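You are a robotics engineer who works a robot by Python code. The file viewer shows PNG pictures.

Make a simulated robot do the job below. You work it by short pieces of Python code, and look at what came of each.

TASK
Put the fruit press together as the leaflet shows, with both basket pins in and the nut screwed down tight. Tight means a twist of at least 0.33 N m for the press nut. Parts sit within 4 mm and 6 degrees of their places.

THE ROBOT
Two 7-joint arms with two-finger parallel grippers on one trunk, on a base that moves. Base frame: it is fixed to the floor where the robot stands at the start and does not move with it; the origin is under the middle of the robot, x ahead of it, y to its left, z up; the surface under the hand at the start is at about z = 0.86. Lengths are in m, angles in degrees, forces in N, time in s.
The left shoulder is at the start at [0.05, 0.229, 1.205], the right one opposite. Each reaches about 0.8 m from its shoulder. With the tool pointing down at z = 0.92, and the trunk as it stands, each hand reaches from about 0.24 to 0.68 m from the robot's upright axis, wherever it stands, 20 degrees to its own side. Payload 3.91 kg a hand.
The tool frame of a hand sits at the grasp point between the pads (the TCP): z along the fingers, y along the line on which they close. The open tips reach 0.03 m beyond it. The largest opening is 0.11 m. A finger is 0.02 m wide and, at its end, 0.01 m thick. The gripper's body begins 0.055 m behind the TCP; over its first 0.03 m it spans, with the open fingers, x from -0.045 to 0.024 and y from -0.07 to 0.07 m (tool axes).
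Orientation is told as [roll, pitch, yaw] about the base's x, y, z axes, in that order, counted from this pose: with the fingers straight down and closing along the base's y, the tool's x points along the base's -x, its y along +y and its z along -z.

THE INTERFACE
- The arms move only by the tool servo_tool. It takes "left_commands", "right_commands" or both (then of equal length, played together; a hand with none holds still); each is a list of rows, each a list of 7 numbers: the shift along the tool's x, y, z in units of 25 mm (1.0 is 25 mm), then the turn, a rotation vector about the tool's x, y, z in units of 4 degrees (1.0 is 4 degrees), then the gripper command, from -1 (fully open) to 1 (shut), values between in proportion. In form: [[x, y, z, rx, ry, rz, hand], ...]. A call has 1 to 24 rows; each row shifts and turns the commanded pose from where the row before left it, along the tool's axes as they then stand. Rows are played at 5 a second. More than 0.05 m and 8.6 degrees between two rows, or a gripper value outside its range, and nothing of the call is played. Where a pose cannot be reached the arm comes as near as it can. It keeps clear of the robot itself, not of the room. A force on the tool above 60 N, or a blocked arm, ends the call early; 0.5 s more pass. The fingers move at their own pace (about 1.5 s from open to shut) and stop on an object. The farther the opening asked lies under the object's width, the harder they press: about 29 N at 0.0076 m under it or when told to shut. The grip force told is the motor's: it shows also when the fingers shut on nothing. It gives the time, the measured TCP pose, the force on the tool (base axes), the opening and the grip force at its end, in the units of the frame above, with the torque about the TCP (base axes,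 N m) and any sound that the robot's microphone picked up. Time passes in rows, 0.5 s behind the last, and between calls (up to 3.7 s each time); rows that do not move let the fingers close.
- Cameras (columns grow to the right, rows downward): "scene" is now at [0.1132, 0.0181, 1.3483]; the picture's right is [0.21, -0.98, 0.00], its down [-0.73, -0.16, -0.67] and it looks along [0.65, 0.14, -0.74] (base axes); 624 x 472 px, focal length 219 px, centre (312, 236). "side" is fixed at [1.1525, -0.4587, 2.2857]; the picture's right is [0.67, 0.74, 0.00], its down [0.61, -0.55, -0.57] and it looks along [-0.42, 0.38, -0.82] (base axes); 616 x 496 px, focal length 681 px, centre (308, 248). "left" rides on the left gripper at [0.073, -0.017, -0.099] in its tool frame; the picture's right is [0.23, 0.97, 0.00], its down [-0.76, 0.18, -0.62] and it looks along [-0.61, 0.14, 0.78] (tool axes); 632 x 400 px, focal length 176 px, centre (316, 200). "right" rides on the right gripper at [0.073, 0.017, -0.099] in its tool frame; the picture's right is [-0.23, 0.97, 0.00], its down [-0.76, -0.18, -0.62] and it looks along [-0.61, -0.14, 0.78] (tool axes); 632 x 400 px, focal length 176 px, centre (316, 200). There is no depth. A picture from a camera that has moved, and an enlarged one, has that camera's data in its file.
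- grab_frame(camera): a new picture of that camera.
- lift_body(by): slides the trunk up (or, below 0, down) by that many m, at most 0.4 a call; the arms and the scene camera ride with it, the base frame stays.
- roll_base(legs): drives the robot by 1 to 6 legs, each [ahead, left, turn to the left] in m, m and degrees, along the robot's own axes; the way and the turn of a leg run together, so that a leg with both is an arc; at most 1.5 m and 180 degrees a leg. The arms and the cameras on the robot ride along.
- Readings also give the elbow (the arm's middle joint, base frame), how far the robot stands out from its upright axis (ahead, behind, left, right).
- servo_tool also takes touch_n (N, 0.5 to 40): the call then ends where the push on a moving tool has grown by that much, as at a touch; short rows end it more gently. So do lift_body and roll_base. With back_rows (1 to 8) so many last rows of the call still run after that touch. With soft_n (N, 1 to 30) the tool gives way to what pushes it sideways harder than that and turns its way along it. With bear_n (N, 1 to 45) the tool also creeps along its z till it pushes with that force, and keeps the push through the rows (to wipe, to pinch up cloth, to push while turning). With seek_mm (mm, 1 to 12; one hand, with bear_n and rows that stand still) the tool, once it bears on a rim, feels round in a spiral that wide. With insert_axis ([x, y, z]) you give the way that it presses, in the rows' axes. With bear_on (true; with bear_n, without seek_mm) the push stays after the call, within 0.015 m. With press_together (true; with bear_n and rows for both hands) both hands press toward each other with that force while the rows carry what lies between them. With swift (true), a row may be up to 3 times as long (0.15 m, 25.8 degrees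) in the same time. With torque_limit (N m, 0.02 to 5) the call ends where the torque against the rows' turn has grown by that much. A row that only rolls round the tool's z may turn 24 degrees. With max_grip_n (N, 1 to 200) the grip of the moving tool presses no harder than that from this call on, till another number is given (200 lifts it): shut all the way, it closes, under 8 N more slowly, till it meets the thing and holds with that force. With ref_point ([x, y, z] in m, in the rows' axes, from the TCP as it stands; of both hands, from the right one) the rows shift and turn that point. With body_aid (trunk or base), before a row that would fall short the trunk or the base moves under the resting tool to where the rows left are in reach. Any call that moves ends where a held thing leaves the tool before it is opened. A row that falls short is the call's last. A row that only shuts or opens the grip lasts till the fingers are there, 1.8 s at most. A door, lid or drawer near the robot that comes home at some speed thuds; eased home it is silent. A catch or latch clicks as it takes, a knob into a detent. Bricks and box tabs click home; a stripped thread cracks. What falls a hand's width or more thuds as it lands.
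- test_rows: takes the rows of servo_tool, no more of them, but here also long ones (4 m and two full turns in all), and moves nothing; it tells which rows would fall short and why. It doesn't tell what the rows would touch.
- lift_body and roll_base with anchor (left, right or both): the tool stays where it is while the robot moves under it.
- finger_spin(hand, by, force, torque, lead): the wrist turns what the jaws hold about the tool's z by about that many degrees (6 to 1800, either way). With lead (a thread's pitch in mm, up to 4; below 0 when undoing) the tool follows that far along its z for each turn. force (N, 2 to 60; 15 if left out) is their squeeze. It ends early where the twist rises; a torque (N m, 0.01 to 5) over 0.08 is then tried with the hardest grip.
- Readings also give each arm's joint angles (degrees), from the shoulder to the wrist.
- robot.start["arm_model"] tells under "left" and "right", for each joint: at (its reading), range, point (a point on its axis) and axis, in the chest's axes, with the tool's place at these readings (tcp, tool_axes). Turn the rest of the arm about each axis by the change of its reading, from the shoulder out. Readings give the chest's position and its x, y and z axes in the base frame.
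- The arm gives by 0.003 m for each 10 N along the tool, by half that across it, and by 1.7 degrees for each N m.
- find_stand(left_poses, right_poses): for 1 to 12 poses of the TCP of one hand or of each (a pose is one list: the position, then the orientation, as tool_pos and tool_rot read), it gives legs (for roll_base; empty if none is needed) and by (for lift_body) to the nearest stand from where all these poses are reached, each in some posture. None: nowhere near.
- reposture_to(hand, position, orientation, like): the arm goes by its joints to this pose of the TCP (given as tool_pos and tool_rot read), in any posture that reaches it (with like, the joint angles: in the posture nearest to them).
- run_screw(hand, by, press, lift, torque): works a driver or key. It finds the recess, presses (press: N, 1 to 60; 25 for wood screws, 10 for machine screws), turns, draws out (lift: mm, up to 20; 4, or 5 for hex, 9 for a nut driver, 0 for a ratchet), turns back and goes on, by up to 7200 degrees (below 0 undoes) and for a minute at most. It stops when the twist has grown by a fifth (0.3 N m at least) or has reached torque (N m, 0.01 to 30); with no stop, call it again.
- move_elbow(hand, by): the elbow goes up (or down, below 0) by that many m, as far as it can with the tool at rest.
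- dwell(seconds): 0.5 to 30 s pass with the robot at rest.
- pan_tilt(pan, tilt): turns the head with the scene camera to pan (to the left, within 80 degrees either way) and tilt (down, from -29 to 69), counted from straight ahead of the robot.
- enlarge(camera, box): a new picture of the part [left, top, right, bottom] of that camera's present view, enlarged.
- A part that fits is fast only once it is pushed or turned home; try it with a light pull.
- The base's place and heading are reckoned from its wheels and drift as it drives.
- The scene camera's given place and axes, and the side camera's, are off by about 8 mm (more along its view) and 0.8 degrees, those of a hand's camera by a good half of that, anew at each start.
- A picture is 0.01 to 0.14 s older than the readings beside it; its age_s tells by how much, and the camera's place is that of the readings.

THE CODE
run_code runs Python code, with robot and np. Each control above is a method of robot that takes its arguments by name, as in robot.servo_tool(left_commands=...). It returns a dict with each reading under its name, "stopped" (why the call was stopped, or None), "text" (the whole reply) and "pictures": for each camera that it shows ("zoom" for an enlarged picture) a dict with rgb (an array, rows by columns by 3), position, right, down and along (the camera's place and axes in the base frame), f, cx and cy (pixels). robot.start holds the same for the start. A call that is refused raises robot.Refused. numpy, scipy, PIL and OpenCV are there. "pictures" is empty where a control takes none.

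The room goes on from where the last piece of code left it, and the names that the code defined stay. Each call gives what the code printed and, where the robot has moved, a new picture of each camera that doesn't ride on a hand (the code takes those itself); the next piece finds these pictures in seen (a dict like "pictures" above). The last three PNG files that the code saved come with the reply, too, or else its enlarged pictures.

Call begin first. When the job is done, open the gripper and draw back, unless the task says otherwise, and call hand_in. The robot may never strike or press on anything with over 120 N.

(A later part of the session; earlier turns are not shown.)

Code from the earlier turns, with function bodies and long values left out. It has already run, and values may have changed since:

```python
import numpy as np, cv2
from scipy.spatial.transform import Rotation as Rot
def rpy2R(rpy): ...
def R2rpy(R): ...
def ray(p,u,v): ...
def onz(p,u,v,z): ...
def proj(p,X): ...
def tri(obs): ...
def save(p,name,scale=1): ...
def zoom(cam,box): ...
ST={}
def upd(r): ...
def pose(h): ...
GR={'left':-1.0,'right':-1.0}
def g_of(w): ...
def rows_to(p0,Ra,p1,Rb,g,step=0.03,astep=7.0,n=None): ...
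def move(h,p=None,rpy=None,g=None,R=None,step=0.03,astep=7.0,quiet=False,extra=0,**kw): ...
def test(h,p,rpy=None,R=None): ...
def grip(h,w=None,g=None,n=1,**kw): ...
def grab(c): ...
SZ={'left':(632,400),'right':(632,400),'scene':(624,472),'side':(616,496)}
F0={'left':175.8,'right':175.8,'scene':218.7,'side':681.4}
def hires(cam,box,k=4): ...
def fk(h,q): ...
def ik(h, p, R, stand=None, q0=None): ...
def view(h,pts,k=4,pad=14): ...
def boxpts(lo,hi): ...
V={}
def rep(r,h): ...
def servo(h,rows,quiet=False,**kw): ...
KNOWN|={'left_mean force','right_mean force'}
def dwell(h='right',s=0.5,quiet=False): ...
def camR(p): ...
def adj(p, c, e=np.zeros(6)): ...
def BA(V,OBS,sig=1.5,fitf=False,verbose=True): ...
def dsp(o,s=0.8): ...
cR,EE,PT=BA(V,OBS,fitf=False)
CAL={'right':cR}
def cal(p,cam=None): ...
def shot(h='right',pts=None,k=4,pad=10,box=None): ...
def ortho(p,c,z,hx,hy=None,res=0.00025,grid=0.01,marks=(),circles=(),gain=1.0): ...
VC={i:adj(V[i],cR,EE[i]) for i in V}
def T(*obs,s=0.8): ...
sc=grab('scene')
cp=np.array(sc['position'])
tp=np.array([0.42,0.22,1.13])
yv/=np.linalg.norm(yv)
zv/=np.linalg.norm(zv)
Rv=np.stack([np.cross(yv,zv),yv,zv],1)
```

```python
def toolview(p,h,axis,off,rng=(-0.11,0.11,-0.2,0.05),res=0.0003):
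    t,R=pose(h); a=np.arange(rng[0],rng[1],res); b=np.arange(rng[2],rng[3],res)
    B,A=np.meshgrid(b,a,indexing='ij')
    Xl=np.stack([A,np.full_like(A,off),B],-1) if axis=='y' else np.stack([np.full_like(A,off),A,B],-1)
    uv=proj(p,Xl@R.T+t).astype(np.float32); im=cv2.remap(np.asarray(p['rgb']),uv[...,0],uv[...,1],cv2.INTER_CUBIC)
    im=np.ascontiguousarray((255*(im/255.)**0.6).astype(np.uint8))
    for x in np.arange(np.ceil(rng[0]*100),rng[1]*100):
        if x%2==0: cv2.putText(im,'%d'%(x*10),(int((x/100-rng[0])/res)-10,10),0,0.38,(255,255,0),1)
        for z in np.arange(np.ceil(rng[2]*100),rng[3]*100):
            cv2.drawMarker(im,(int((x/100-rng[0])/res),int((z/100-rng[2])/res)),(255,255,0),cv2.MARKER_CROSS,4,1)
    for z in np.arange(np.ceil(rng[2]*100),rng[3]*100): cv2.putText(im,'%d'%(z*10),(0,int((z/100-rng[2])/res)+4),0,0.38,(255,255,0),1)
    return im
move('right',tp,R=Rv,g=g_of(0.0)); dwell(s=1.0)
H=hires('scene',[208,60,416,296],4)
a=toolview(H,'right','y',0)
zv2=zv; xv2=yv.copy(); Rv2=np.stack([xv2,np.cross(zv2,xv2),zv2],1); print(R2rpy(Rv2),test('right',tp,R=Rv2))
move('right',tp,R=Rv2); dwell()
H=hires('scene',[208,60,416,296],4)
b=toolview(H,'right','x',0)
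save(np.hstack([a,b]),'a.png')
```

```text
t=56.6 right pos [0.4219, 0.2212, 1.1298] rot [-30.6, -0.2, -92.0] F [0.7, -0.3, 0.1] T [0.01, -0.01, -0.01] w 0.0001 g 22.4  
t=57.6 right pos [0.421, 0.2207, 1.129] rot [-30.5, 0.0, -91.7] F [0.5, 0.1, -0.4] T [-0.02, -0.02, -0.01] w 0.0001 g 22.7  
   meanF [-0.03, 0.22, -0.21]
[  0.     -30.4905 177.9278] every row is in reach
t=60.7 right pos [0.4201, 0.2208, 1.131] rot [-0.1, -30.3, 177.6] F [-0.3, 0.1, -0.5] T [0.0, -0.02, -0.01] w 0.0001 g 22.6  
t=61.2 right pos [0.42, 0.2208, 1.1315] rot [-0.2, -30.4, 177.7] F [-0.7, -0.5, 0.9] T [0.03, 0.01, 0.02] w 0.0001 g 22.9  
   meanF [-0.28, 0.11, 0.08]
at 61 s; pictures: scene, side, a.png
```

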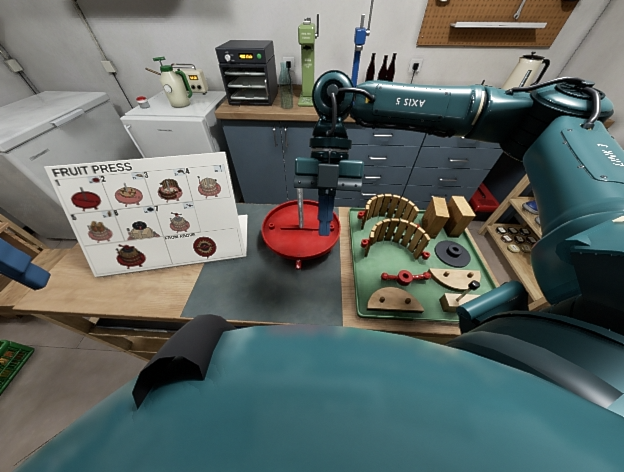

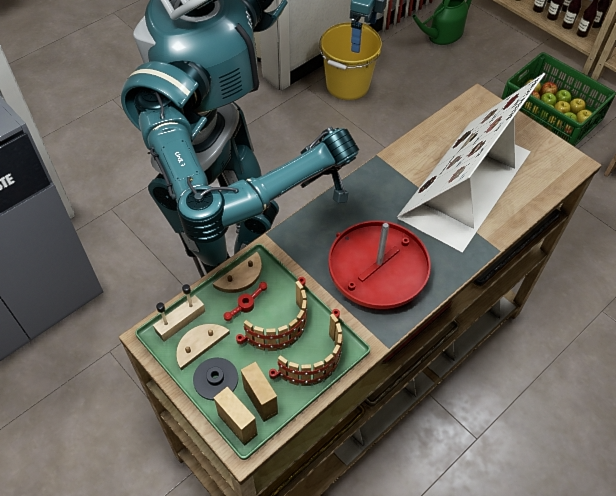

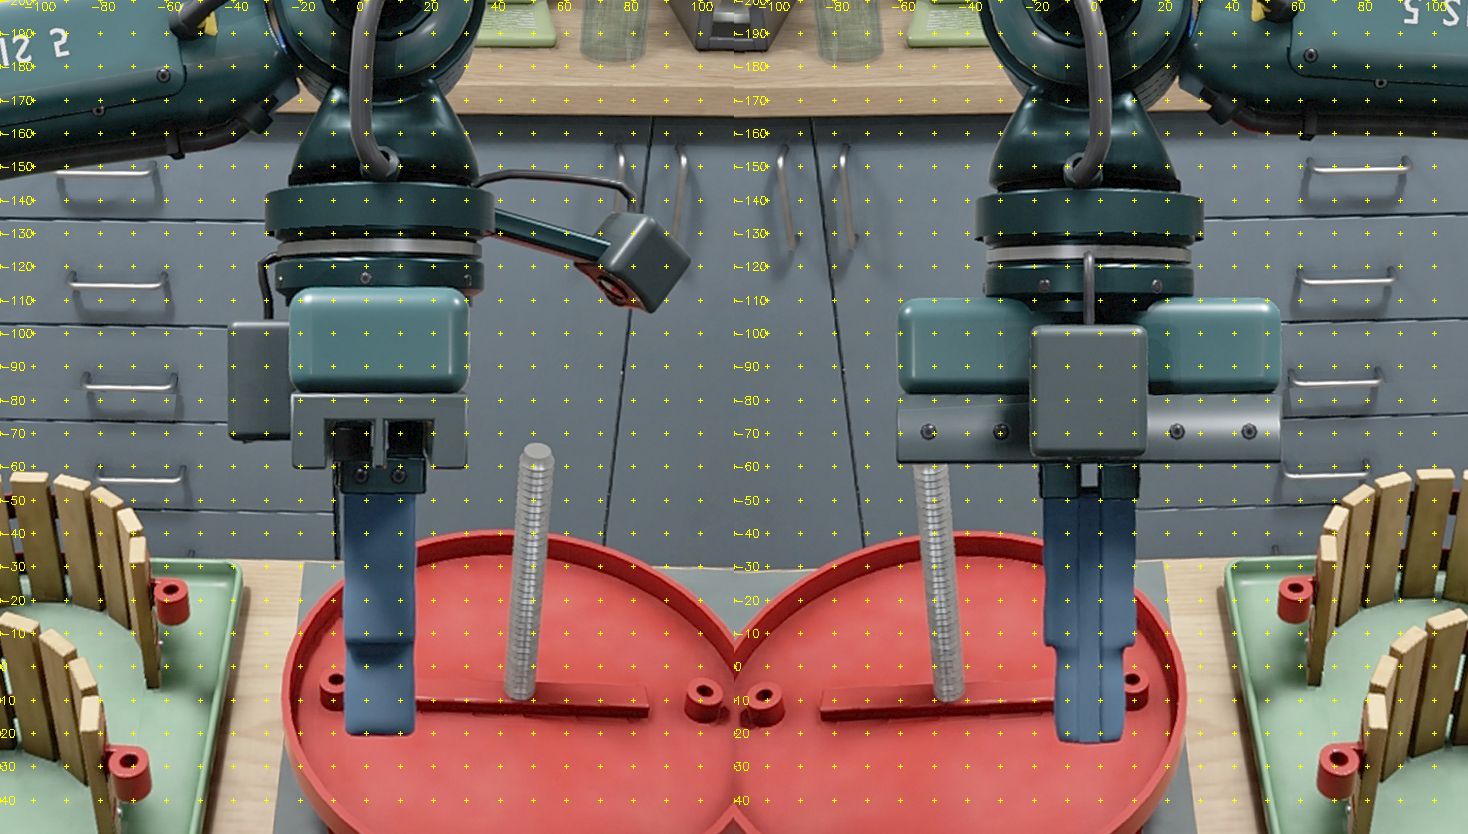

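```python
def fine(h,p,rpy=None,R=None,tol=0.0006,n=2,**kw):
    Rb=R if R is not None else (pose(h)[1] if rpy is None else rpy2R(rpy))
    r=move(h,p,R=Rb,quiet=True,**kw)
    for i in range(n):
        if r['stopped']: return r
        a,Ra=pose(h)
        if np.linalg.norm(a-p)<tol and np.degrees(Rot.from_matrix(Ra.T@Rb).magnitude())<0.35: break
        if np.linalg.norm(a-p)>0.006: print('far off!');break
        r=move(h,p,R=Rb,quiet=True)
    rep(r,h); return r
move('right',[0.42,0.06,1.10],[0,0,-180],quiet=True)
fine('right',np.array([0.40,0.033,0.93]),[0,0,-180])
r=move('right',[0.40,0.033,0.90],step=0.002,touch_n=2.5)
dwell()
```

```text
t=65.5 right pos [0.3999, 0.0334, 0.9321] rot [-0.4, 0.3, -179.9] F [0.3, -0.2, 0.0] T [-0.02, -0.02, 0.0] w 0.0001 g 22.8  
t=68.5 right pos [0.399, 0.0344, 0.913] rot [-0.3, -0.1, -179.9] F [0.0, -0.1, -0.4] T [-0.03, 0.01, -0.02] w 0.0001 g 22.4 STOP: stopped in row 12 (right hand): the force on the tool changed by as much as was asked; the commanded pose now lies on the row's line, as far along as the tool got
   * stopped in row 12 (right hand) : the force on the tool changed by as much as was asked; the commanded pose now lies on the row's line, as far along as the tool got
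t=69.0 right pos [0.4014, 0.0326, 0.9124] rot [-0.3, -0.1, -179.9] F [0.2, -0.6, -0.2] T [-0.02, -0.01, 0.01] w 0.0001 g 22.8  
   meanF [0.15, 0.21, 0.38]
at 69 s; pictures: scene, side
```

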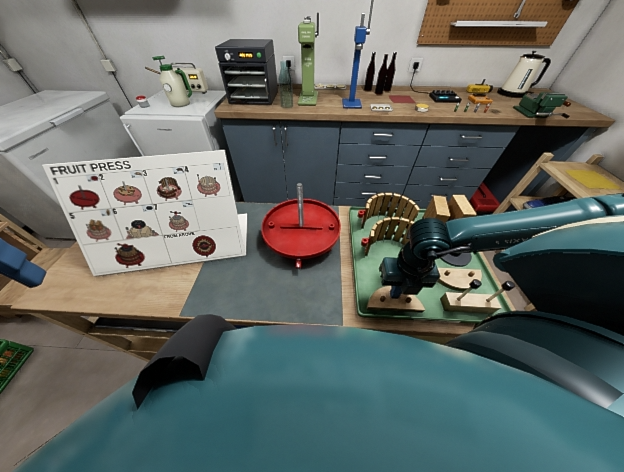

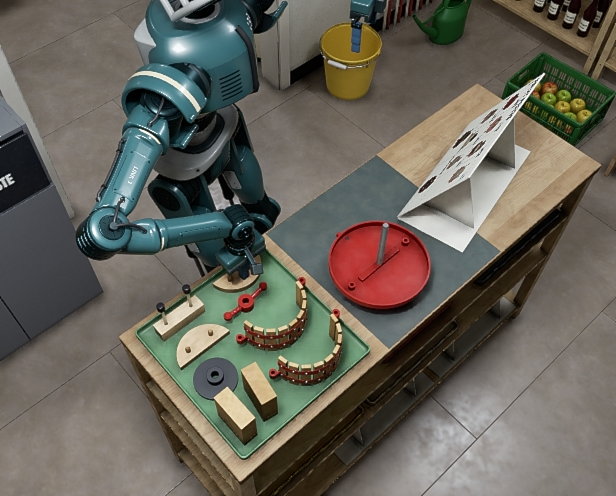

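```python
for i in range(4):
    r=dwell(s=0.7,quiet=True); print(r['clock'],r['right_tool_pos'],r['right_tool_rot'],r['right_mean force'],r['chest position'])
for i in range(3):
    r=servo('right',[[0,0,0.04,0,0,0,1]]+[[0,0,0,0,0,0,1]]*3,quiet=True); print(r['clock'],r['right_tool_pos'],r['right_tool_rot'],r.get('right_mean force'),r['chest position'])
    if r['right_mean force'][2]>4: break
r=move('right',pose('right')[0]+[0,0,0.03])
for i in range(4):
    r=dwell(s=0.7,quiet=True); print(r['clock'],r['right_tool_pos'],r['right_tool_rot'],r['right_mean force'],r['chest position'])
```

```text
69.7 [0.4014, 0.0326, 0.9124] [-0.3, -0.1, -179.9] [0.26, 0.11, 0.24] [0.0272, 0.2142, 1.2616]
70.4 [0.4014, 0.0327, 0.9124] [-0.3, -0.1, -179.9] [0.53, -0.09, -0.02] [0.0272, 0.2142, 1.2616]
71.1 [0.4014, 0.0327, 0.9124] [-0.3, -0.1, -179.9] [-0.18, -0.24, -0.18] [0.0272, 0.2142, 1.2616]
71.8 [0.4014, 0.0327, 0.9124] [-0.3, -0.1, -179.9] [0.25, -0.38, 0.25] [0.0272, 0.2142, 1.2616]
72.6 [0.3996, 0.0334, 0.9128] [-0.3, 0.0, -179.9] [-0.35, -0.31, 2.73] [0.027, 0.2143, 1.2616]
73.5 [0.3996, 0.0335, 0.9128] [-0.2, 0.0, -179.9] [-0.3, -0.37, 5.54] [0.0268, 0.2143, 1.2616]
t=74.6 right pos [0.3998, 0.0357, 0.9414] rot [-0.3, -0.1, -179.9] F [-0.7, 0.0, 0.4] T [-0.01, 0.01, 0.03] w 0.0001 g 22.6  
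75.3 [0.4, 0.0357, 0.9414] [-0.3, -0.1, -179.9] [-0.19, -0.04, -0.04] [0.0272, 0.2142, 1.2616]
76.0 [0.4, 0.0357, 0.9414] [-0.3, -0.1, -179.9] [-0.08, 0.12, 0.2] [0.0272, 0.2142, 1.2616]
76.7 [0.4, 0.0357, 0.9414] [-0.3, -0.1, -179.9] [-0.03, 0.24, -0.34] [0.0272, 0.2142, 1.2616]
77.4 [0.4, 0.0357, 0.9414] [-0.3, -0.1, -179.9] [0.28, -0.27, 0.08] [0.0272, 0.2142, 1.2616]
at 77 s; pictures: scene, side
```

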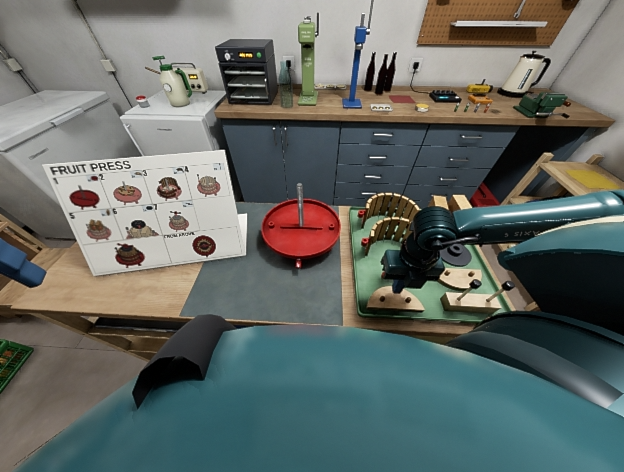

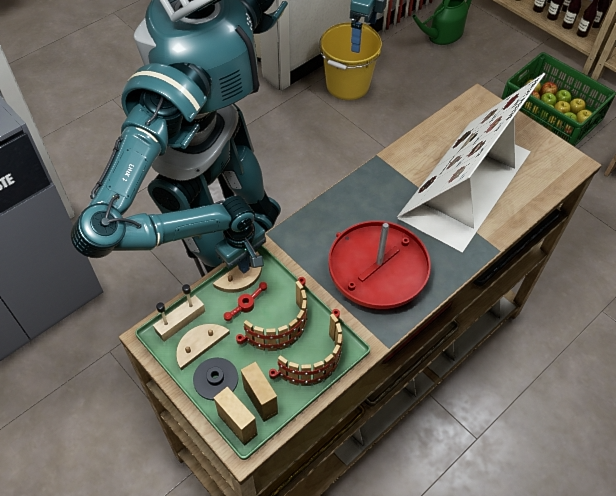

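```python
move('right',pose('right')[0]+[0,0,0.04],quiet=True)
log=[]
for i in range(8):
    r=servo('right',[[0.2*(-1)**i,0,-0.4,0,0,0,1],[-0.2*(-1)**i,0,0.4,0,0,0,1],[0,0,0,0,0,0,1]],quiet=True)
    z=zoom('right',[237,30,395,130]); g=cv2.cvtColor(np.asarray(z['rgb']),cv2.COLOR_RGB2GRAY).astype(np.float32)
    if i==0: g0=g
    sh,_=cv2.phaseCorrelate(g0,g)
    t,R=pose('right')
    print(r['right_tool_pos'],r['right_tool_rot'],'cam in tool',R.T@(z['position']-t),'shift px',np.round(sh,2))
save(z,'a.png')
```

```text
[0.3982, 0.0345, 0.9814] [-0.3, -0.1, -179.9] cam in tool [ 0.0735  0.0153 -0.0986] shift px [0. 0.]
[0.3997, 0.0352, 0.9807] [-0.3, -0.1, -179.9] cam in tool [ 0.0753  0.0169 -0.0993] shift px [1.2  5.62]
[0.4001, 0.0353, 0.9812] [-0.3, -0.1, -179.9] cam in tool [ 0.0744  0.0179 -0.0999] shift px [2.08 6.88]
[0.4011, 0.034, 0.9796] [-0.3, -0.1, -179.9] cam in tool [ 0.0743  0.0161 -0.1003] shift px [-0.75  9.64]
[0.4009, 0.0318, 0.9821] [-0.3, -0.1, -179.9] cam in tool [ 0.0724  0.0162 -0.0964] shift px [-7.43  6.89]
[0.399, 0.033, 0.98] [-0.3, -0.1, -179.9] cam in tool [ 0.0746  0.0177 -0.0992] shift px [-6.45  4.66]
[0.4007, 0.034, 0.9795] [-0.3, -0.1, -179.9] cam in tool [ 0.0745  0.0161 -0.0984] shift px [-1.54  7.12]
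[0.4003, 0.034, 0.98] [-0.3, -0.1, -179.9] cam in tool [ 0.0745  0.016  -0.0984] shift px [-0.25  5.35]
at 85 s; pictures: scene, side, a.png
```

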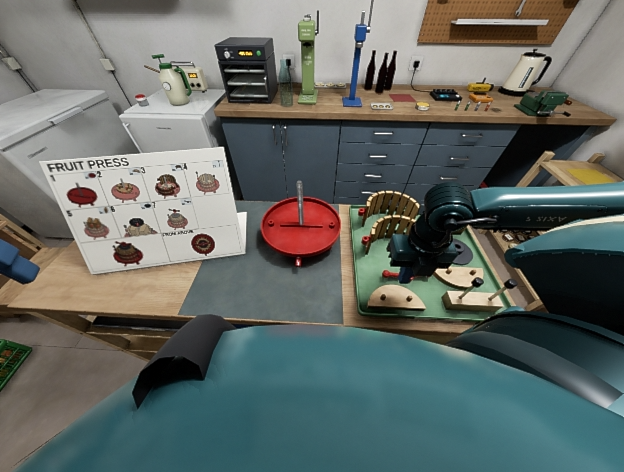

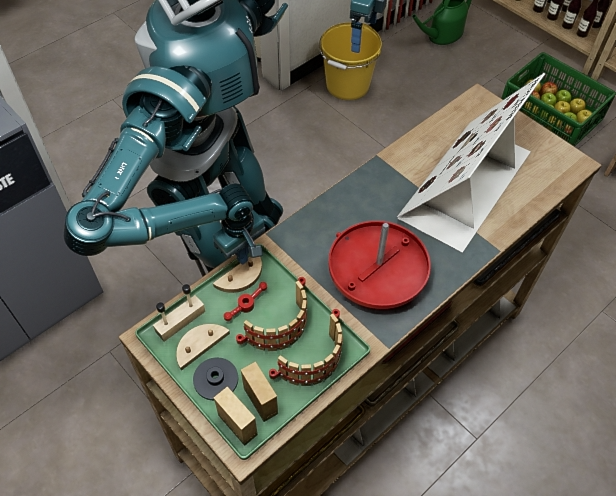

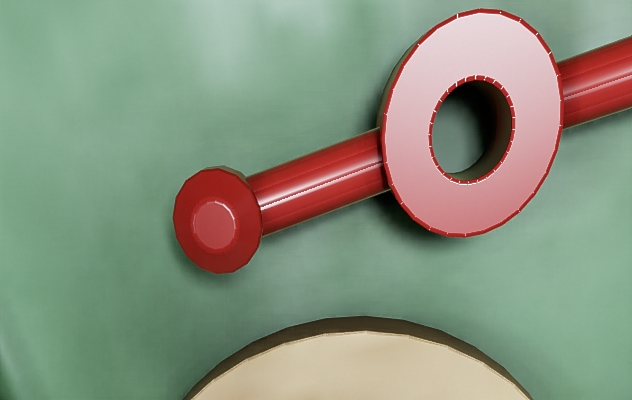

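```python
for i in range(7):
    r=servo('right',[[0.2*(-1)**i,0,-0.4,0,0,0,1],[-0.2*(-1)**i,0,0.4,0,0,0,1]],quiet=True); a=r['right_tool_pos']; ca=r['chest position']
    r=dwell(s=1.0,quiet=True)
    z=zoom('right',[237,30,395,130]); g=cv2.cvtColor(np.asarray(z['rgb']),cv2.COLOR_RGB2GRAY).astype(np.float32)
    sh,_=cv2.phaseCorrelate(g0,g)
    t,R=pose('right')
    print(r['clock'],a,r['right_tool_pos'],r['right_tool_rot'],'cam in tool',R.T@(z['position']-t),'shift px',np.round(sh,1),ca,r['chest position'],r['right_joint angles'])
```

```text
87.1 [0.4, 0.0332, 0.9805] [0.3999, 0.0334, 0.9804] [-0.3, -0.1, -179.9] cam in tool [ 0.0732  0.0157 -0.0993] shift px [-3.2  1. ] [0.0268, 0.2145, 1.2535] [0.0269, 0.2146, 1.2535] [75.7, 90.5, -97.3, 140.3, -106.6, 76.0, 76.7]
88.8 [0.4013, 0.0329, 0.98] [0.401, 0.033, 0.9803] [-0.3, -0.1, -179.9] cam in tool [ 0.0728  0.0159 -0.0986] shift px [-1.4  7. ] [0.0272, 0.2146, 1.2535] [0.0269, 0.2146, 1.2535] [75.4, 90.3, -97.0, 140.1, -106.5, 76.0, 76.7]
90.6 [0.4005, 0.0334, 0.9808] [0.4004, 0.0333, 0.9808] [-0.3, -0.1, -179.9] cam in tool [ 0.0732  0.0161 -0.0991] shift px [-4.4  7.6] [0.0269, 0.2145, 1.2535] [0.0269, 0.2146, 1.2535] [75.2, 90.5, -96.6, 140.1, -106.4, 76.1, 76.5]
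92.4 [0.399, 0.0333, 0.9796] [0.3991, 0.0333, 0.9797] [-0.3, -0.1, -179.9] cam in tool [ 0.0743  0.0181 -0.0994] shift px [-5.   1.3] [0.0269, 0.2146, 1.2535] [0.0269, 0.2146, 1.2535] [74.8, 90.5, -96.5, 140.3, -106.7, 75.9, 76.7]
94.2 [0.4009, 0.0349, 0.9812] [0.401, 0.0347, 0.9811] [-0.3, -0.1, -179.9] cam in tool [ 0.0736  0.0184 -0.0998] shift px [-0.4  7.6] [0.0269, 0.2146, 1.2535] [0.0269, 0.2146, 1.2535] [74.7, 90.3, -95.9, 140.1, -106.3, 76.2, 76.7]
95.9 [0.4007, 0.0348, 0.9807] [0.3992, 0.0322, 0.9815] [-0.3, -0.1, -179.9] cam in tool [ 0.0753  0.0152 -0.0984] shift px [0.1 3. ] [0.0272, 0.2146, 1.2535] [0.0269, 0.2146, 1.2535] [74.3, 90.3, -95.7, 140.2, -106.4, 76.2, 76.8]
97.7 [0.4009, 0.0337, 0.9815] [0.4008, 0.0338, 0.9816] [-0.3, -0.1, -179.9] cam in tool [ 0.0742  0.0166 -0.098 ] shift px [1.4 5.8] [0.0269, 0.2145, 1.2535] [0.0269, 0.2146, 1.2535] [74.0, 90.2, -95.4, 140.1, -106.4, 76.2, 76.8]
at 98 s; pictures: scene, side, 253_zoom.png, 256_zoom.png, 259_zoom.png
```

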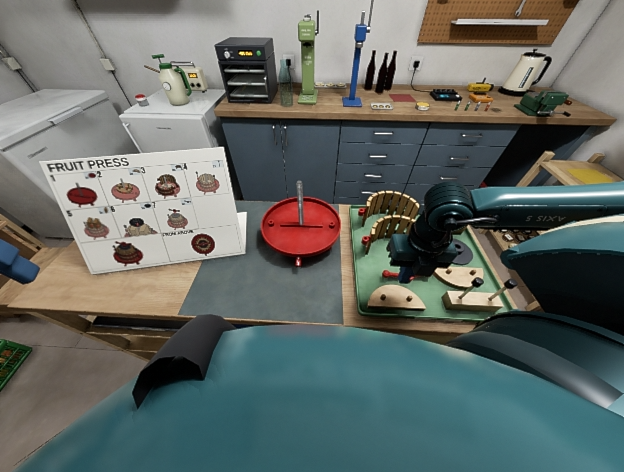

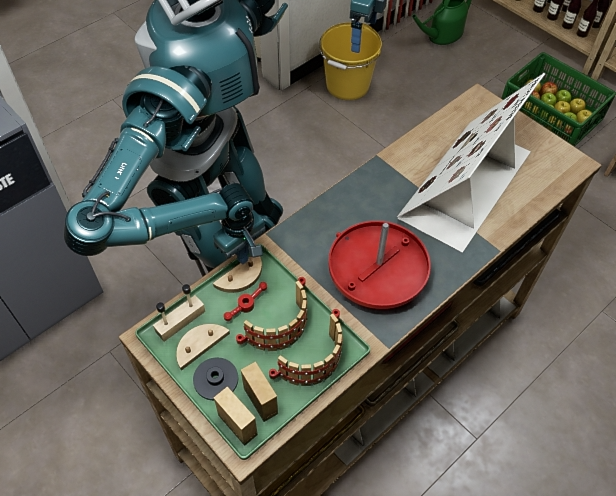

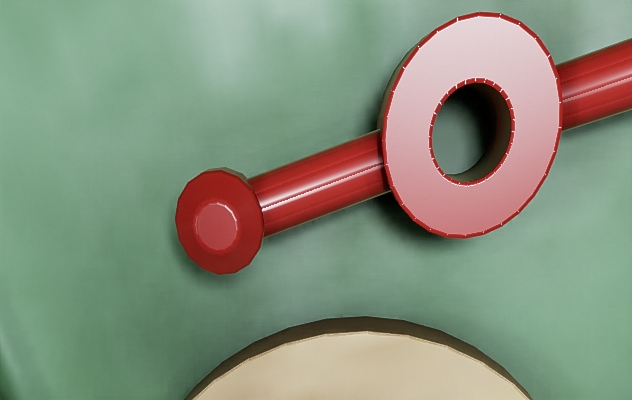

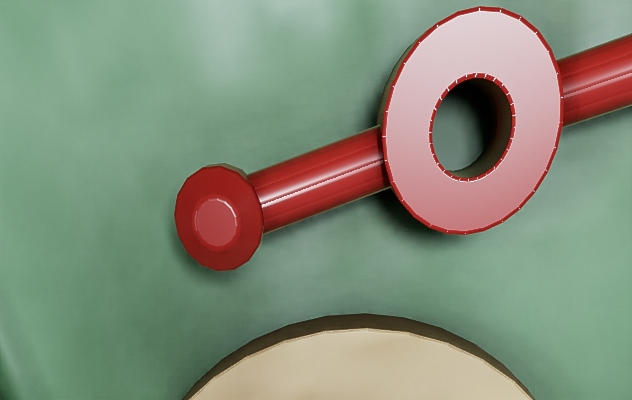

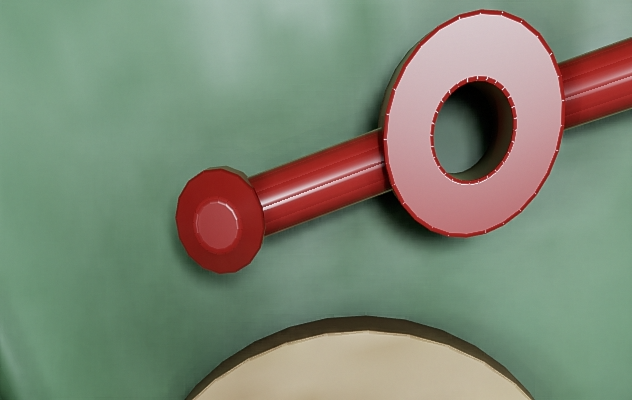

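```python
CMD={}
def meas(h): return np.array(ST[h+'_tool_pos'],float), rpy2R(ST[h+'_tool_rot'])
def resetcmd(h): p,R=meas(h); CMD[h]=[p,R,1.0,0.04]
def pose(h): return CMD[h][0].copy(),CMD[h][1].copy()
def kupd(h):
    p,R,vp,vr=CMD[h]; m,Rm=meas(h); F=np.array(ST[h+'_force'])
    if np.linalg.norm(F)>3: return
    if np.linalg.norm(m-p)>0.005: print('  !! cmd-meas',m-p); vp=25
    K=vp/(vp+1.0); Kr=vr/(vr+0.04)
    CMD[h]=[p+K*(m-p),R@Rot.from_rotvec(Kr*Rot.from_matrix(R.T@Rm).as_rotvec()).as_matrix(),vp*(1-K),vr*(1-Kr)]
def servo(h,rows,quiet=False,**kw):
    r=upd(robot.servo_tool(**{h+'_commands':rows},**kw)); GR[h]=rows[-1][6]
    p,R,vp,vr=CMD[h]; p0=p.copy(); ang=0
    for w in rows:
        p=p+R@np.array(w[:3])*0.025; R=R@Rot.from_rotvec(np.radians(np.array(w[3:6])*4)).as_matrix(); ang+=4*np.linalg.norm(w[3:6])
    d=np.linalg.norm(p-p0)*1000
    odd=[k for k in r if k not in KNOWN]
    if r['stopped'] and "row's line" in r['stopped'] and ang<1 and d>0 and 'back_rows' not in kw:
        u=(p-p0)/np.linalg.norm(p-p0); CMD[h]=[p0+u*((meas(h)[0]-p0)@u),R,vp+0.3,vr]
    elif r['stopped'] or any('reach' in k for k in odd) or any(k in kw for k in('soft_n','bear_n','ref_point','seek_mm')): resetcmd(h)
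    else:
        CMD[h]=[p,R,vp+(0.004*d)**2+(0.01*ang)**2+0.005,vr+(0.0008*d)**2+(0.003*ang)**2+0.0005]
        if d>0.5 or ang>0.5: kupd(h)
    if not quiet or r['stopped'] or odd: rep(r,h)
    return r
def rep(r,h):
    print('t=%.1f'%r['clock'],h,'pos',r[h+'_tool_pos'],'cmd',CMD[h][0],'rot',r[h+'_tool_rot'],'F',r.get(h+'_mean force',r[h+'_force']),'T',r[h+'_wrist_torque'],'w',r[h+'_width'],'g',r[h+'_grip_force'])
    for k in r:
        if k not in KNOWN: print('   *',k,':',str(r[k])[:300])
def dwell(h='right',s=0.5,quiet=False):
    r=upd(robot.dwell(seconds=s))
    if not quiet: rep(r,h)
    return r
resetcmd('right');resetcmd('left'); CMD['right'][0]=np.array([0.4002,0.0337,0.9806]); CMD['right'][2]=0.1
C=np.array([0.6069,0.2865]); YAW=0.85; ZF=0.906
def Rz(a): return Rot.from_euler('z',a,degrees=True).as_matrix()
def Ry(a): return Rot.from_euler('y',a,degrees=True).as_matrix()
def Rx(a): return Rot.from_euler('x',a,degrees=True).as_matrix()
def PW(x,y,z): return np.r_[C,0]+Rz(YAW)@np.array([x,y,z])
Rf=Ry(20)@rpy2R([0,0,-180]); print(R2rpy(Rf),Rf[:,2])
tgt=PW(0.030,0,ZF+0.015+0.009)-Rf[:,2]*0.0255
for dz in (0,0.03,0.15): 
    print(dz,ik('right',tgt+[0.004*(dz>0),0,dz],Rz(YAW)@Rf),test('right',tgt+[0.004*(dz>0),0,dz],R=Rz(YAW)@Rf))
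```

```text
[ -0. -20. 180.] [-0.342   0.     -0.9397]
0 (np.float64(0.8), array([ 79.,   3., -97.,   8., -75.,  96.,  28.])) every row is in reach
0.03 (np.float64(0.0), array([ 82.,   6., -97.,  12., -74.,  98.,  31.])) every row is in reach
0.15 (np.float64(0.0), array([ 94.,  12., -97.,  24., -71., 107.,  39.])) every row is in reach
at 98 s; pictures: scene, side
```

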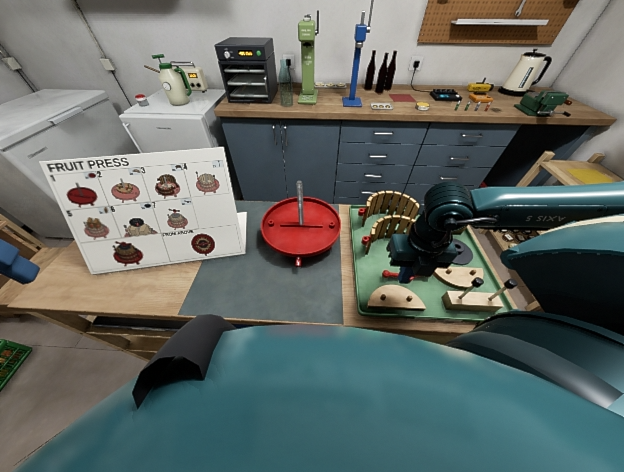

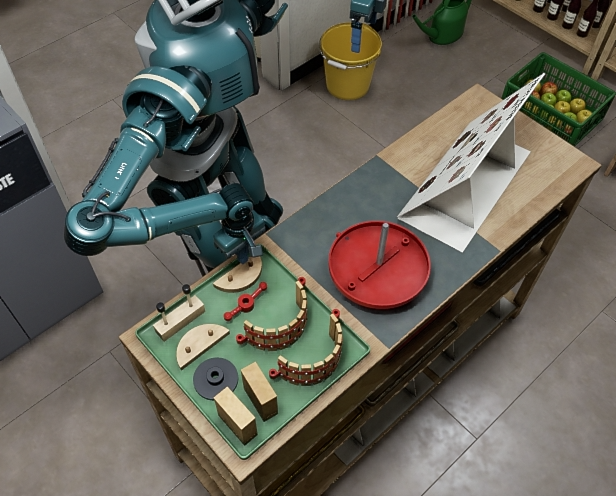

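```python
move('right',[0.45,0.05,1.13],[0,0,-180],g=-1,quiet=True)
r=upd(robot.roll_base(legs=[[0,0,5]])); print(r['stopped'],r['robot x, y, heading'],r['chest position'])
resetcmd('right');resetcmd('left')
def hires(cam,box,k=4):
    W,H=SZ[cam]; tw,th=W//k,H//k
    x0,y0,x1,y1=[int(round(b)) for b in box]
    x0=max(0,x0);y0=max(0,y0);x1=min(W,x1);y1=min(H,y1)
    out=np.zeros(((y1-y0)*k,(x1-x0)*k,3),np.uint8); P=None
    for x in range(x0,x1,tw):
        for y in range(y0,y1,th):
            xx=min(x,W-tw); yy=min(y,H-th)
            z=zoom(cam,[xx,yy,xx+tw,yy+th])
            if P is None:
                P={a:b for a,b in z.items() if a!='rgb'}
                P['f']=F0[cam]*k; P['cx']=(W/2-x0)*k; P['cy']=(H/2-y0)*k
            s=P['f']/z['f']
            M=np.array([[s,0,P['cx']-s*z['cx']+0.5*(s-1)],[0,s,P['cy']-s*z['cy']+0.5*(s-1)]])
            sz=(out.shape[1],out.shape[0])
            w=cv2.warpAffine(np.asarray(z['rgb']),M,sz,flags=cv2.INTER_LINEAR,borderMode=cv2.BORDER_REPLICATE)
            m=cv2.warpAffine(np.ones(z['rgb'].shape[:2],np.uint8),M,sz,flags=cv2.INTER_NEAREST)>0
            out[m]=w[m]
    P['rgb']=out; P['cam']=cam
    if cam in('left','right'): P['tool']=meas(cam); P['cmd']=pose(cam)
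    return P
move('right',[0.60,0.22,1.14],[0,0,-175]); dwell(quiet=True)
VC[9]=shot('right',box=[158,0,632,200])
save(ortho(VC[9],C,0.9185,0.03,0.12,res=0.0002,marks=[PT['sockL'],PT['sockR']]),'a.png')
save(ortho(VC[9],[0.59,0.10],0.9436,0.08,0.03,res=0.0002,marks=[PT['Ahi'],PT['Bhi']]),'b.png')
for i in VC:
    t,R=VC[i]['tool']; print(i,R.T@(VC[i]['position']-t),Rot.from_matrix(R.T@camR(VC[i])).as_rotvec(degrees=True))
```

```text
None [0.0281, 0.2113, 30.1] [0.0273, 0.2139, 1.2583]
t=102.2 right pos [0.6045, 0.2185, 1.14] cmd [0.6028 0.2191 1.14  ] rot [-0.1, -0.2, -174.9] F [0.6, -0.4, 0.3] T [-0.01, 0.0, -0.03] w 0.1099 g 0.1
0 [ 0.0684  0.0157 -0.0981] [-27.4898 -34.8484  98.0063]
1 [ 0.0698  0.0154 -0.0974] [-27.4682 -34.9682  97.9471]
2 [ 0.0687  0.0154 -0.0981] [-27.4726 -34.9293  97.9576]
3 [ 0.0698  0.0151 -0.0971] [-27.4968 -34.8888  98.1331]
4 [ 0.0699  0.0154 -0.0974] [-27.4963 -34.8972  98.0299]
5 [ 0.0669  0.0159 -0.0976] [-27.4247 -34.9677  97.8798]
6 [ 0.0682  0.0164 -0.0969] [-27.2491 -35.0332  98.0636]
7 [ 0.0669  0.0156 -0.0968] [-27.5457 -34.8927  98.1906]
8 [ 0.0686  0.0162 -0.0966] [-27.5484 -34.7394  97.9479]
9 [ 0.067   0.0142 -0.0974] [-27.4734 -34.776   98.0854]
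at 103 s; pictures: scene, side, a.png, b.png
```

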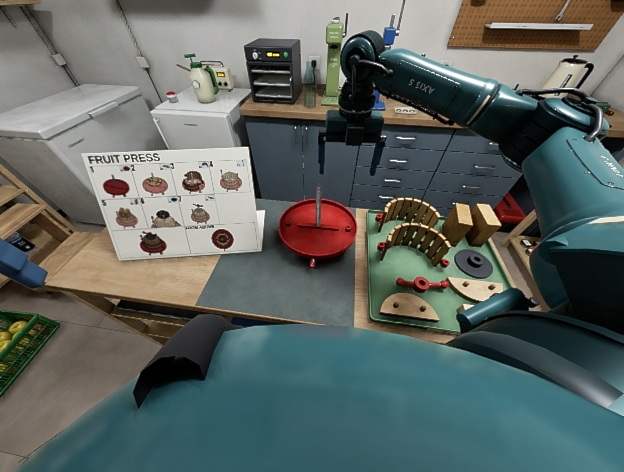

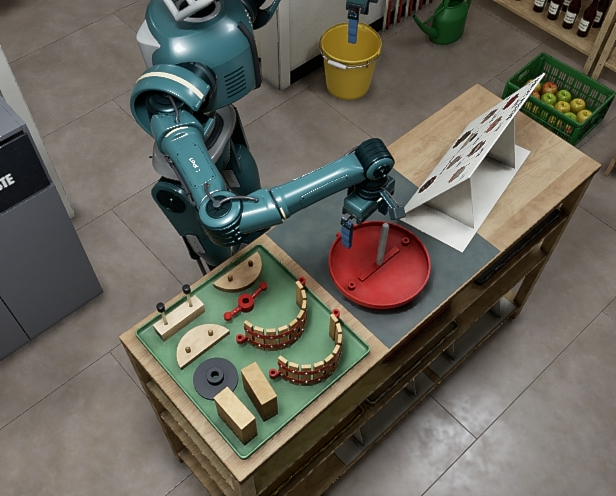

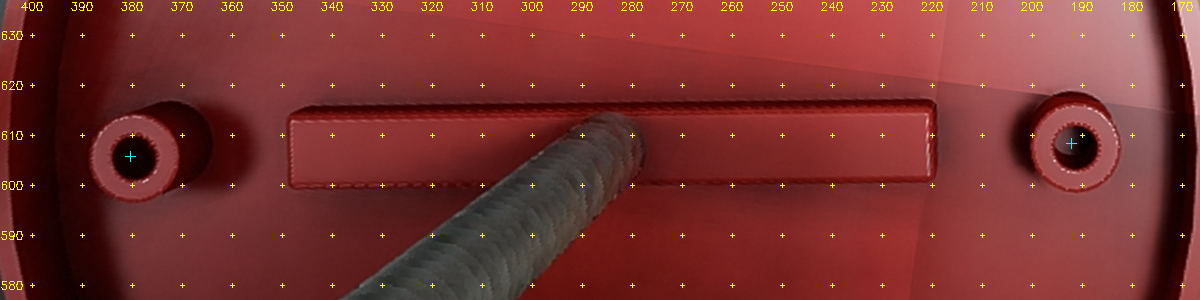

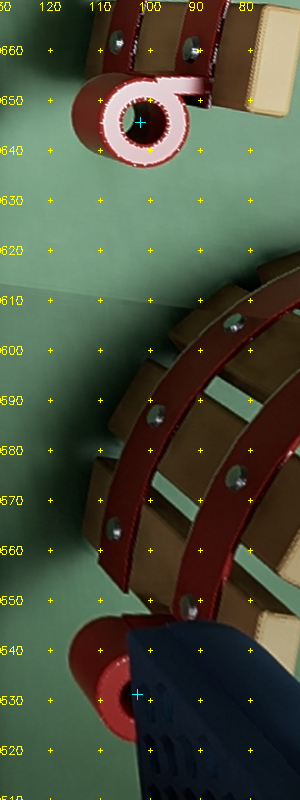

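```python
def shot(h='right',pts=None,k=4,pad=10,box=None):
    if box is None:
        p=cal(grab(h),h); uv=proj(p,np.array(pts)); box=[uv[:,0].min()-pad,uv[:,1].min()-pad,uv[:,0].max()+pad,uv[:,1].max()+pad]
    return cal(hires(h,box,k),h)
pg=np.array([0.3858,0.0333,0.889])
Rg=Rz(-0.15)@Rf; tg=pg-Rg[:,2]*0.0283
move('right',[0.42,0.04,1.10],R=Rg,g=g_of(0.094),quiet=True)
move('right',tg+[0,0,0.03],R=Rg,step=0.02); dwell(quiet=True)
P=shot('right',box=[200,60,460,210]); save(P,'a.png')
save(ortho(P,[0.395,0.033],0.8815,0.04,0.085,res=0.0002,circles=[(0.3858,0.0333+s*0.032,0.006) for s in(1,-1)]),'b.png')
print(ST['right_joint angles'])
```

```text
t=107.1 right pos [0.3941, 0.0339, 0.9431] cmd [0.3948 0.0336 0.9443] rot [0.0, -20.0, 179.9] F [0.5, -0.2, -0.1] T [-0.01, -0.02, 0.02] w 0.094 g 0.0
[59.7, 90.6, -89.1, 127.9, -89.2, 74.6, 64.9]
at 108 s; pictures: scene, side, a.png, b.png
```

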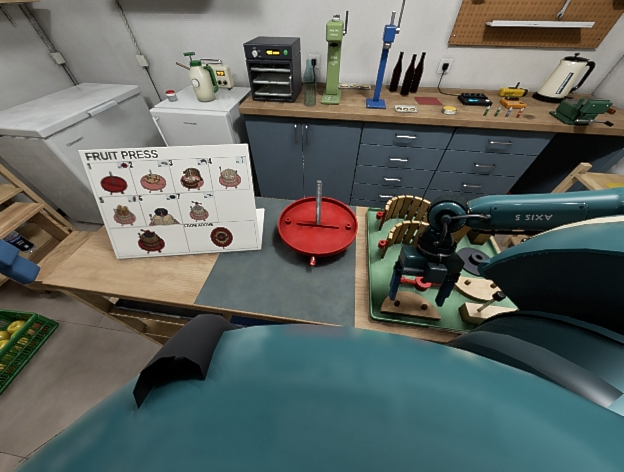

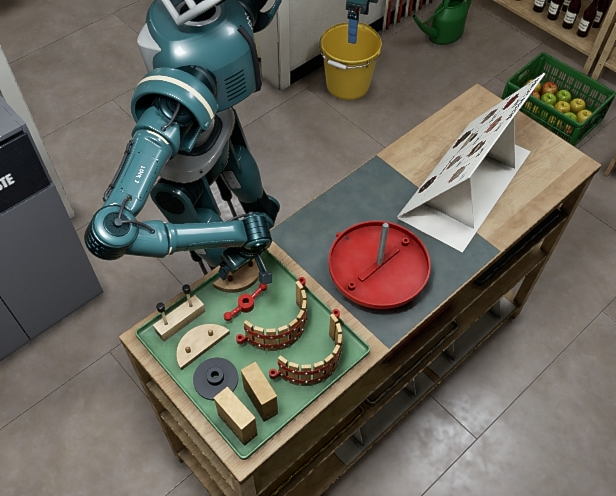

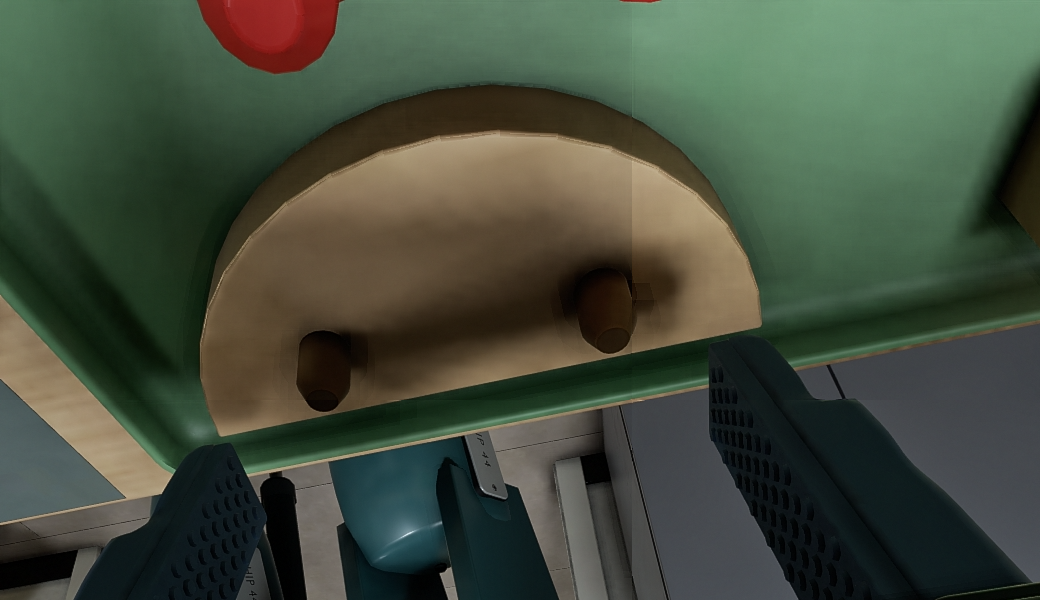

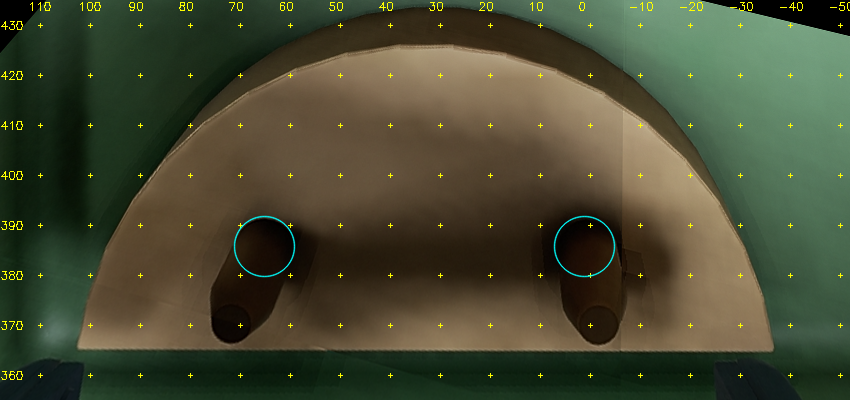

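```python
tg[1]=0.033
move('right',tg+[0,0,0.005],R=Rg,step=0.01,quiet=True)
r=move('right',tg+[0,0,-0.004],R=Rg,step=0.0015,touch_n=2.5)
p0=pose('right')[0]
move('right',p0+[0,0,0.001])
r=grip('right',g=1,max_grip_n=25); dwell()
P=shot('right',box=[200,80,460,230]); save(P,'a.png')
```

```text
t=110.5 right pos [0.3944, 0.0318, 0.9143] cmd [0.3953 0.0331 0.9143] rot [0.0, -20.0, 179.8] F [0.1, -0.1, 0.8] T [-0.02, 0.0, 0.01] w 0.094 g 0.1
   * stopped in row 7 (right hand) : the force on the tool changed by as much as was asked; the commanded pose now lies on the row's line, as far along as the tool got
t=111.0 right pos [0.3938, 0.0317, 0.9153] cmd [0.3947 0.0325 0.9153] rot [0.0, -20.0, 179.9] F [-0.8, -0.8, -0.1] T [0.02, -0.03, -0.02] w 0.094 g 0.0
t=112.1 right pos [0.3938, 0.0316, 0.9155] cmd [0.3947 0.0325 0.9153] rot [0.0, -20.0, 179.9] F [-0.14, -0.11, -0.02] T [0.0, 0.02, 0.02] w 0.0749 g 22.8
t=112.6 right pos [0.3938, 0.0316, 0.9155] cmd [0.3947 0.0325 0.9153] rot [0.0, -20.0, 179.9] F [0.07, -0.2, -0.1] T [-0.01, 0.01, -0.02] w 0.0748 g 22.7
at 113 s; pictures: scene, side, a.png
```

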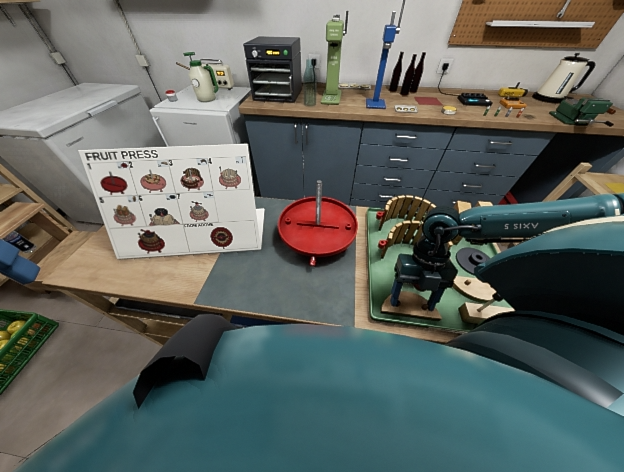

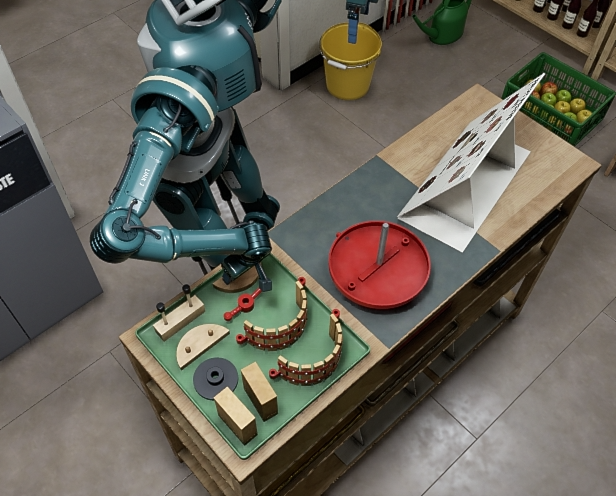

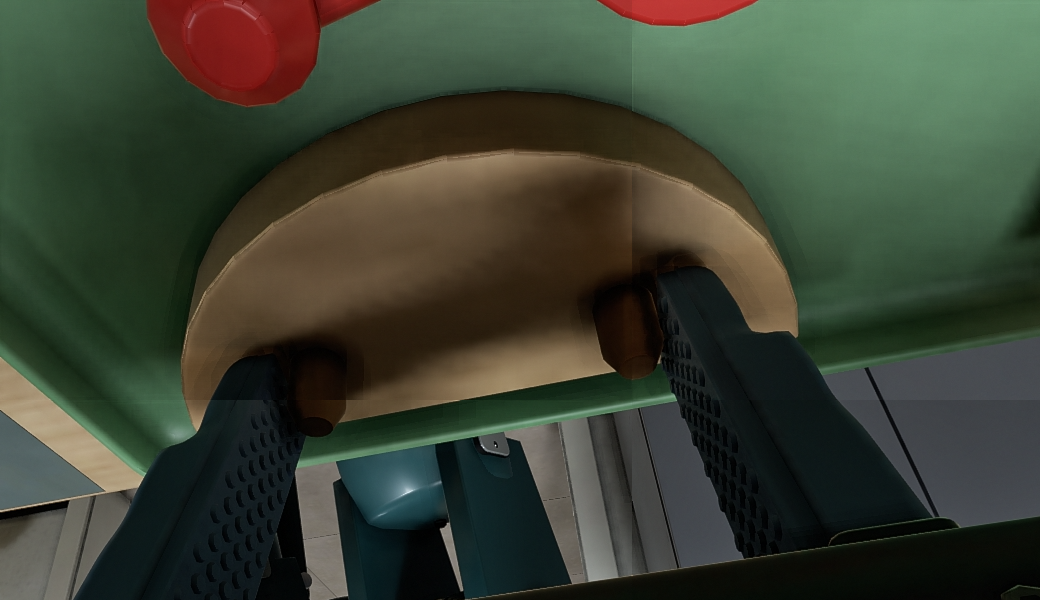

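```python
P0=P; grip_pose=pose('right')
a=ortho(P0,[0.395,0.033],0.8815,0.04,0.085,res=0.0002,circles=[(0.3563,0.033,0.0702)])
move('right',grip_pose[0]+[0,0,0.03],step=0.008); dwell()
P1=shot('right',box=[200,80,460,230])
Q=dict(P0); Q['rgb']=P1['rgb']
b=ortho(Q,[0.395,0.033],0.8815,0.04,0.085,res=0.0002,circles=[(0.3563,0.033,0.0702)])
save(np.vstack([a,b]),'a.png')
```

```text
t=113.8 right pos [0.394, 0.0325, 0.9441] cmd [0.3945 0.0325 0.945 ] rot [0.0, -20.0, 179.9] F [-0.8, -0.4, -0.8] T [-0.02, 0.01, 0.02] w 0.0748 g 22.3
t=114.3 right pos [0.3942, 0.0324, 0.944] cmd [0.3945 0.0325 0.945 ] rot [0.0, -20.0, 179.9] F [-0.35, -0.06, -0.95] T [0.02, 0.01, -0.01] w 0.0748 g 22.3
at 114 s; pictures: scene, side, a.png
```

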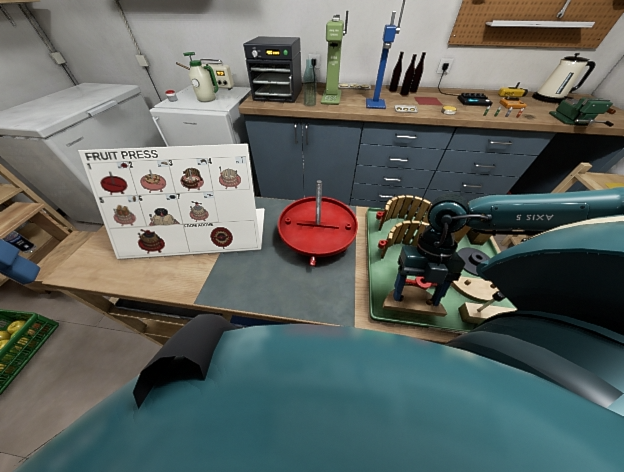

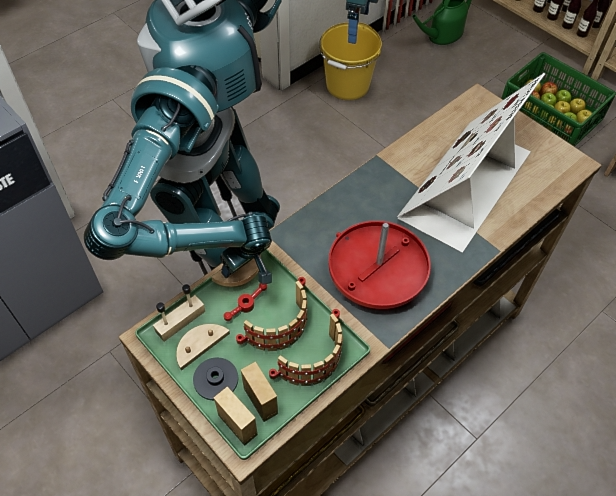

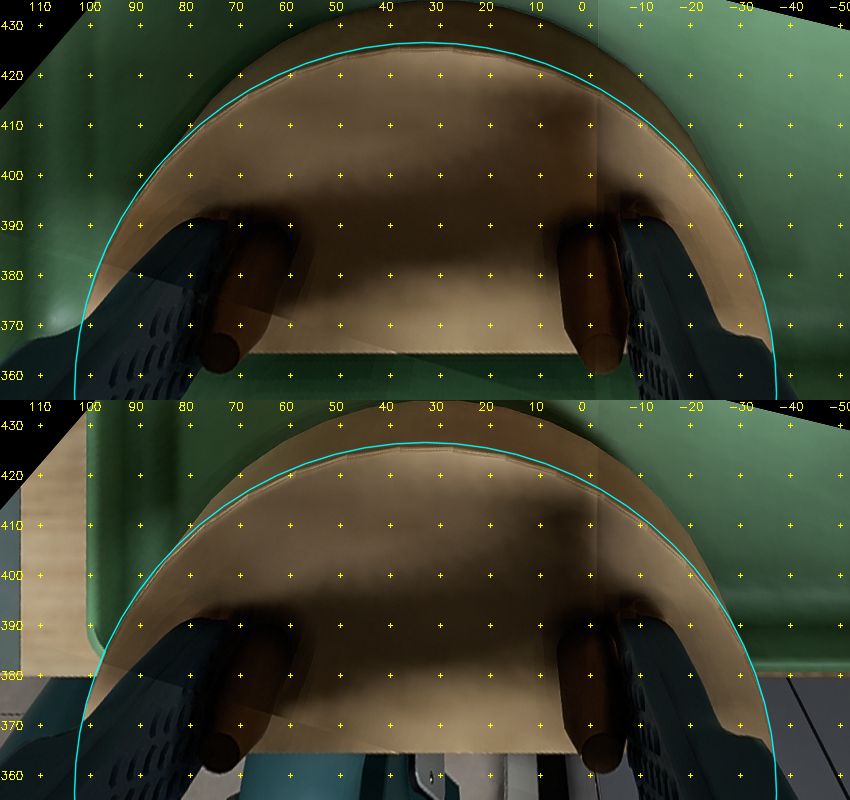

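```python
Rp=Rz(YAW)@Rf
tp=np.r_[C,0]+Rz(1.0)@np.array([0.039,-0.0004,0.955])
move('right',[0.40,0.035,1.06],R=Rg,quiet=True)
move('right',[0.656,0.15,1.06],R=Rp,step=0.025)
r=move('right',tp+[0.010,0,0.06],R=Rp,step=0.015); print(ST['right_joint angles'])
dwell(quiet=True)
P=shot('right',box=[158,60,474,260]); save(P,'a.png')
save(zoom('side',[320,160,480,320]),'b.png')
```

```text
t=118.5 right pos [0.6569, 0.1483, 1.0601] cmd [0.6566 0.149  1.0601] rot [0.5, -19.8, -179.3] F [-0.4, -0.5, -0.6] T [0.0, -0.01, 0.02] w 0.0748 g 22.8
t=121.6 right pos [0.6576, 0.2889, 1.0153] cmd [0.6567 0.2878 1.0151] rot [0.0, -20.1, -179.1] F [-0.2, 0.1, -1.9] T [0.03, 0.04, 0.03] w 0.0748 g 22.4
[80.2, 22.0, -76.6, 35.0, -89.6, 103.0, 42.8]
at 122 s; pictures: scene, side, a.png, b.png
```

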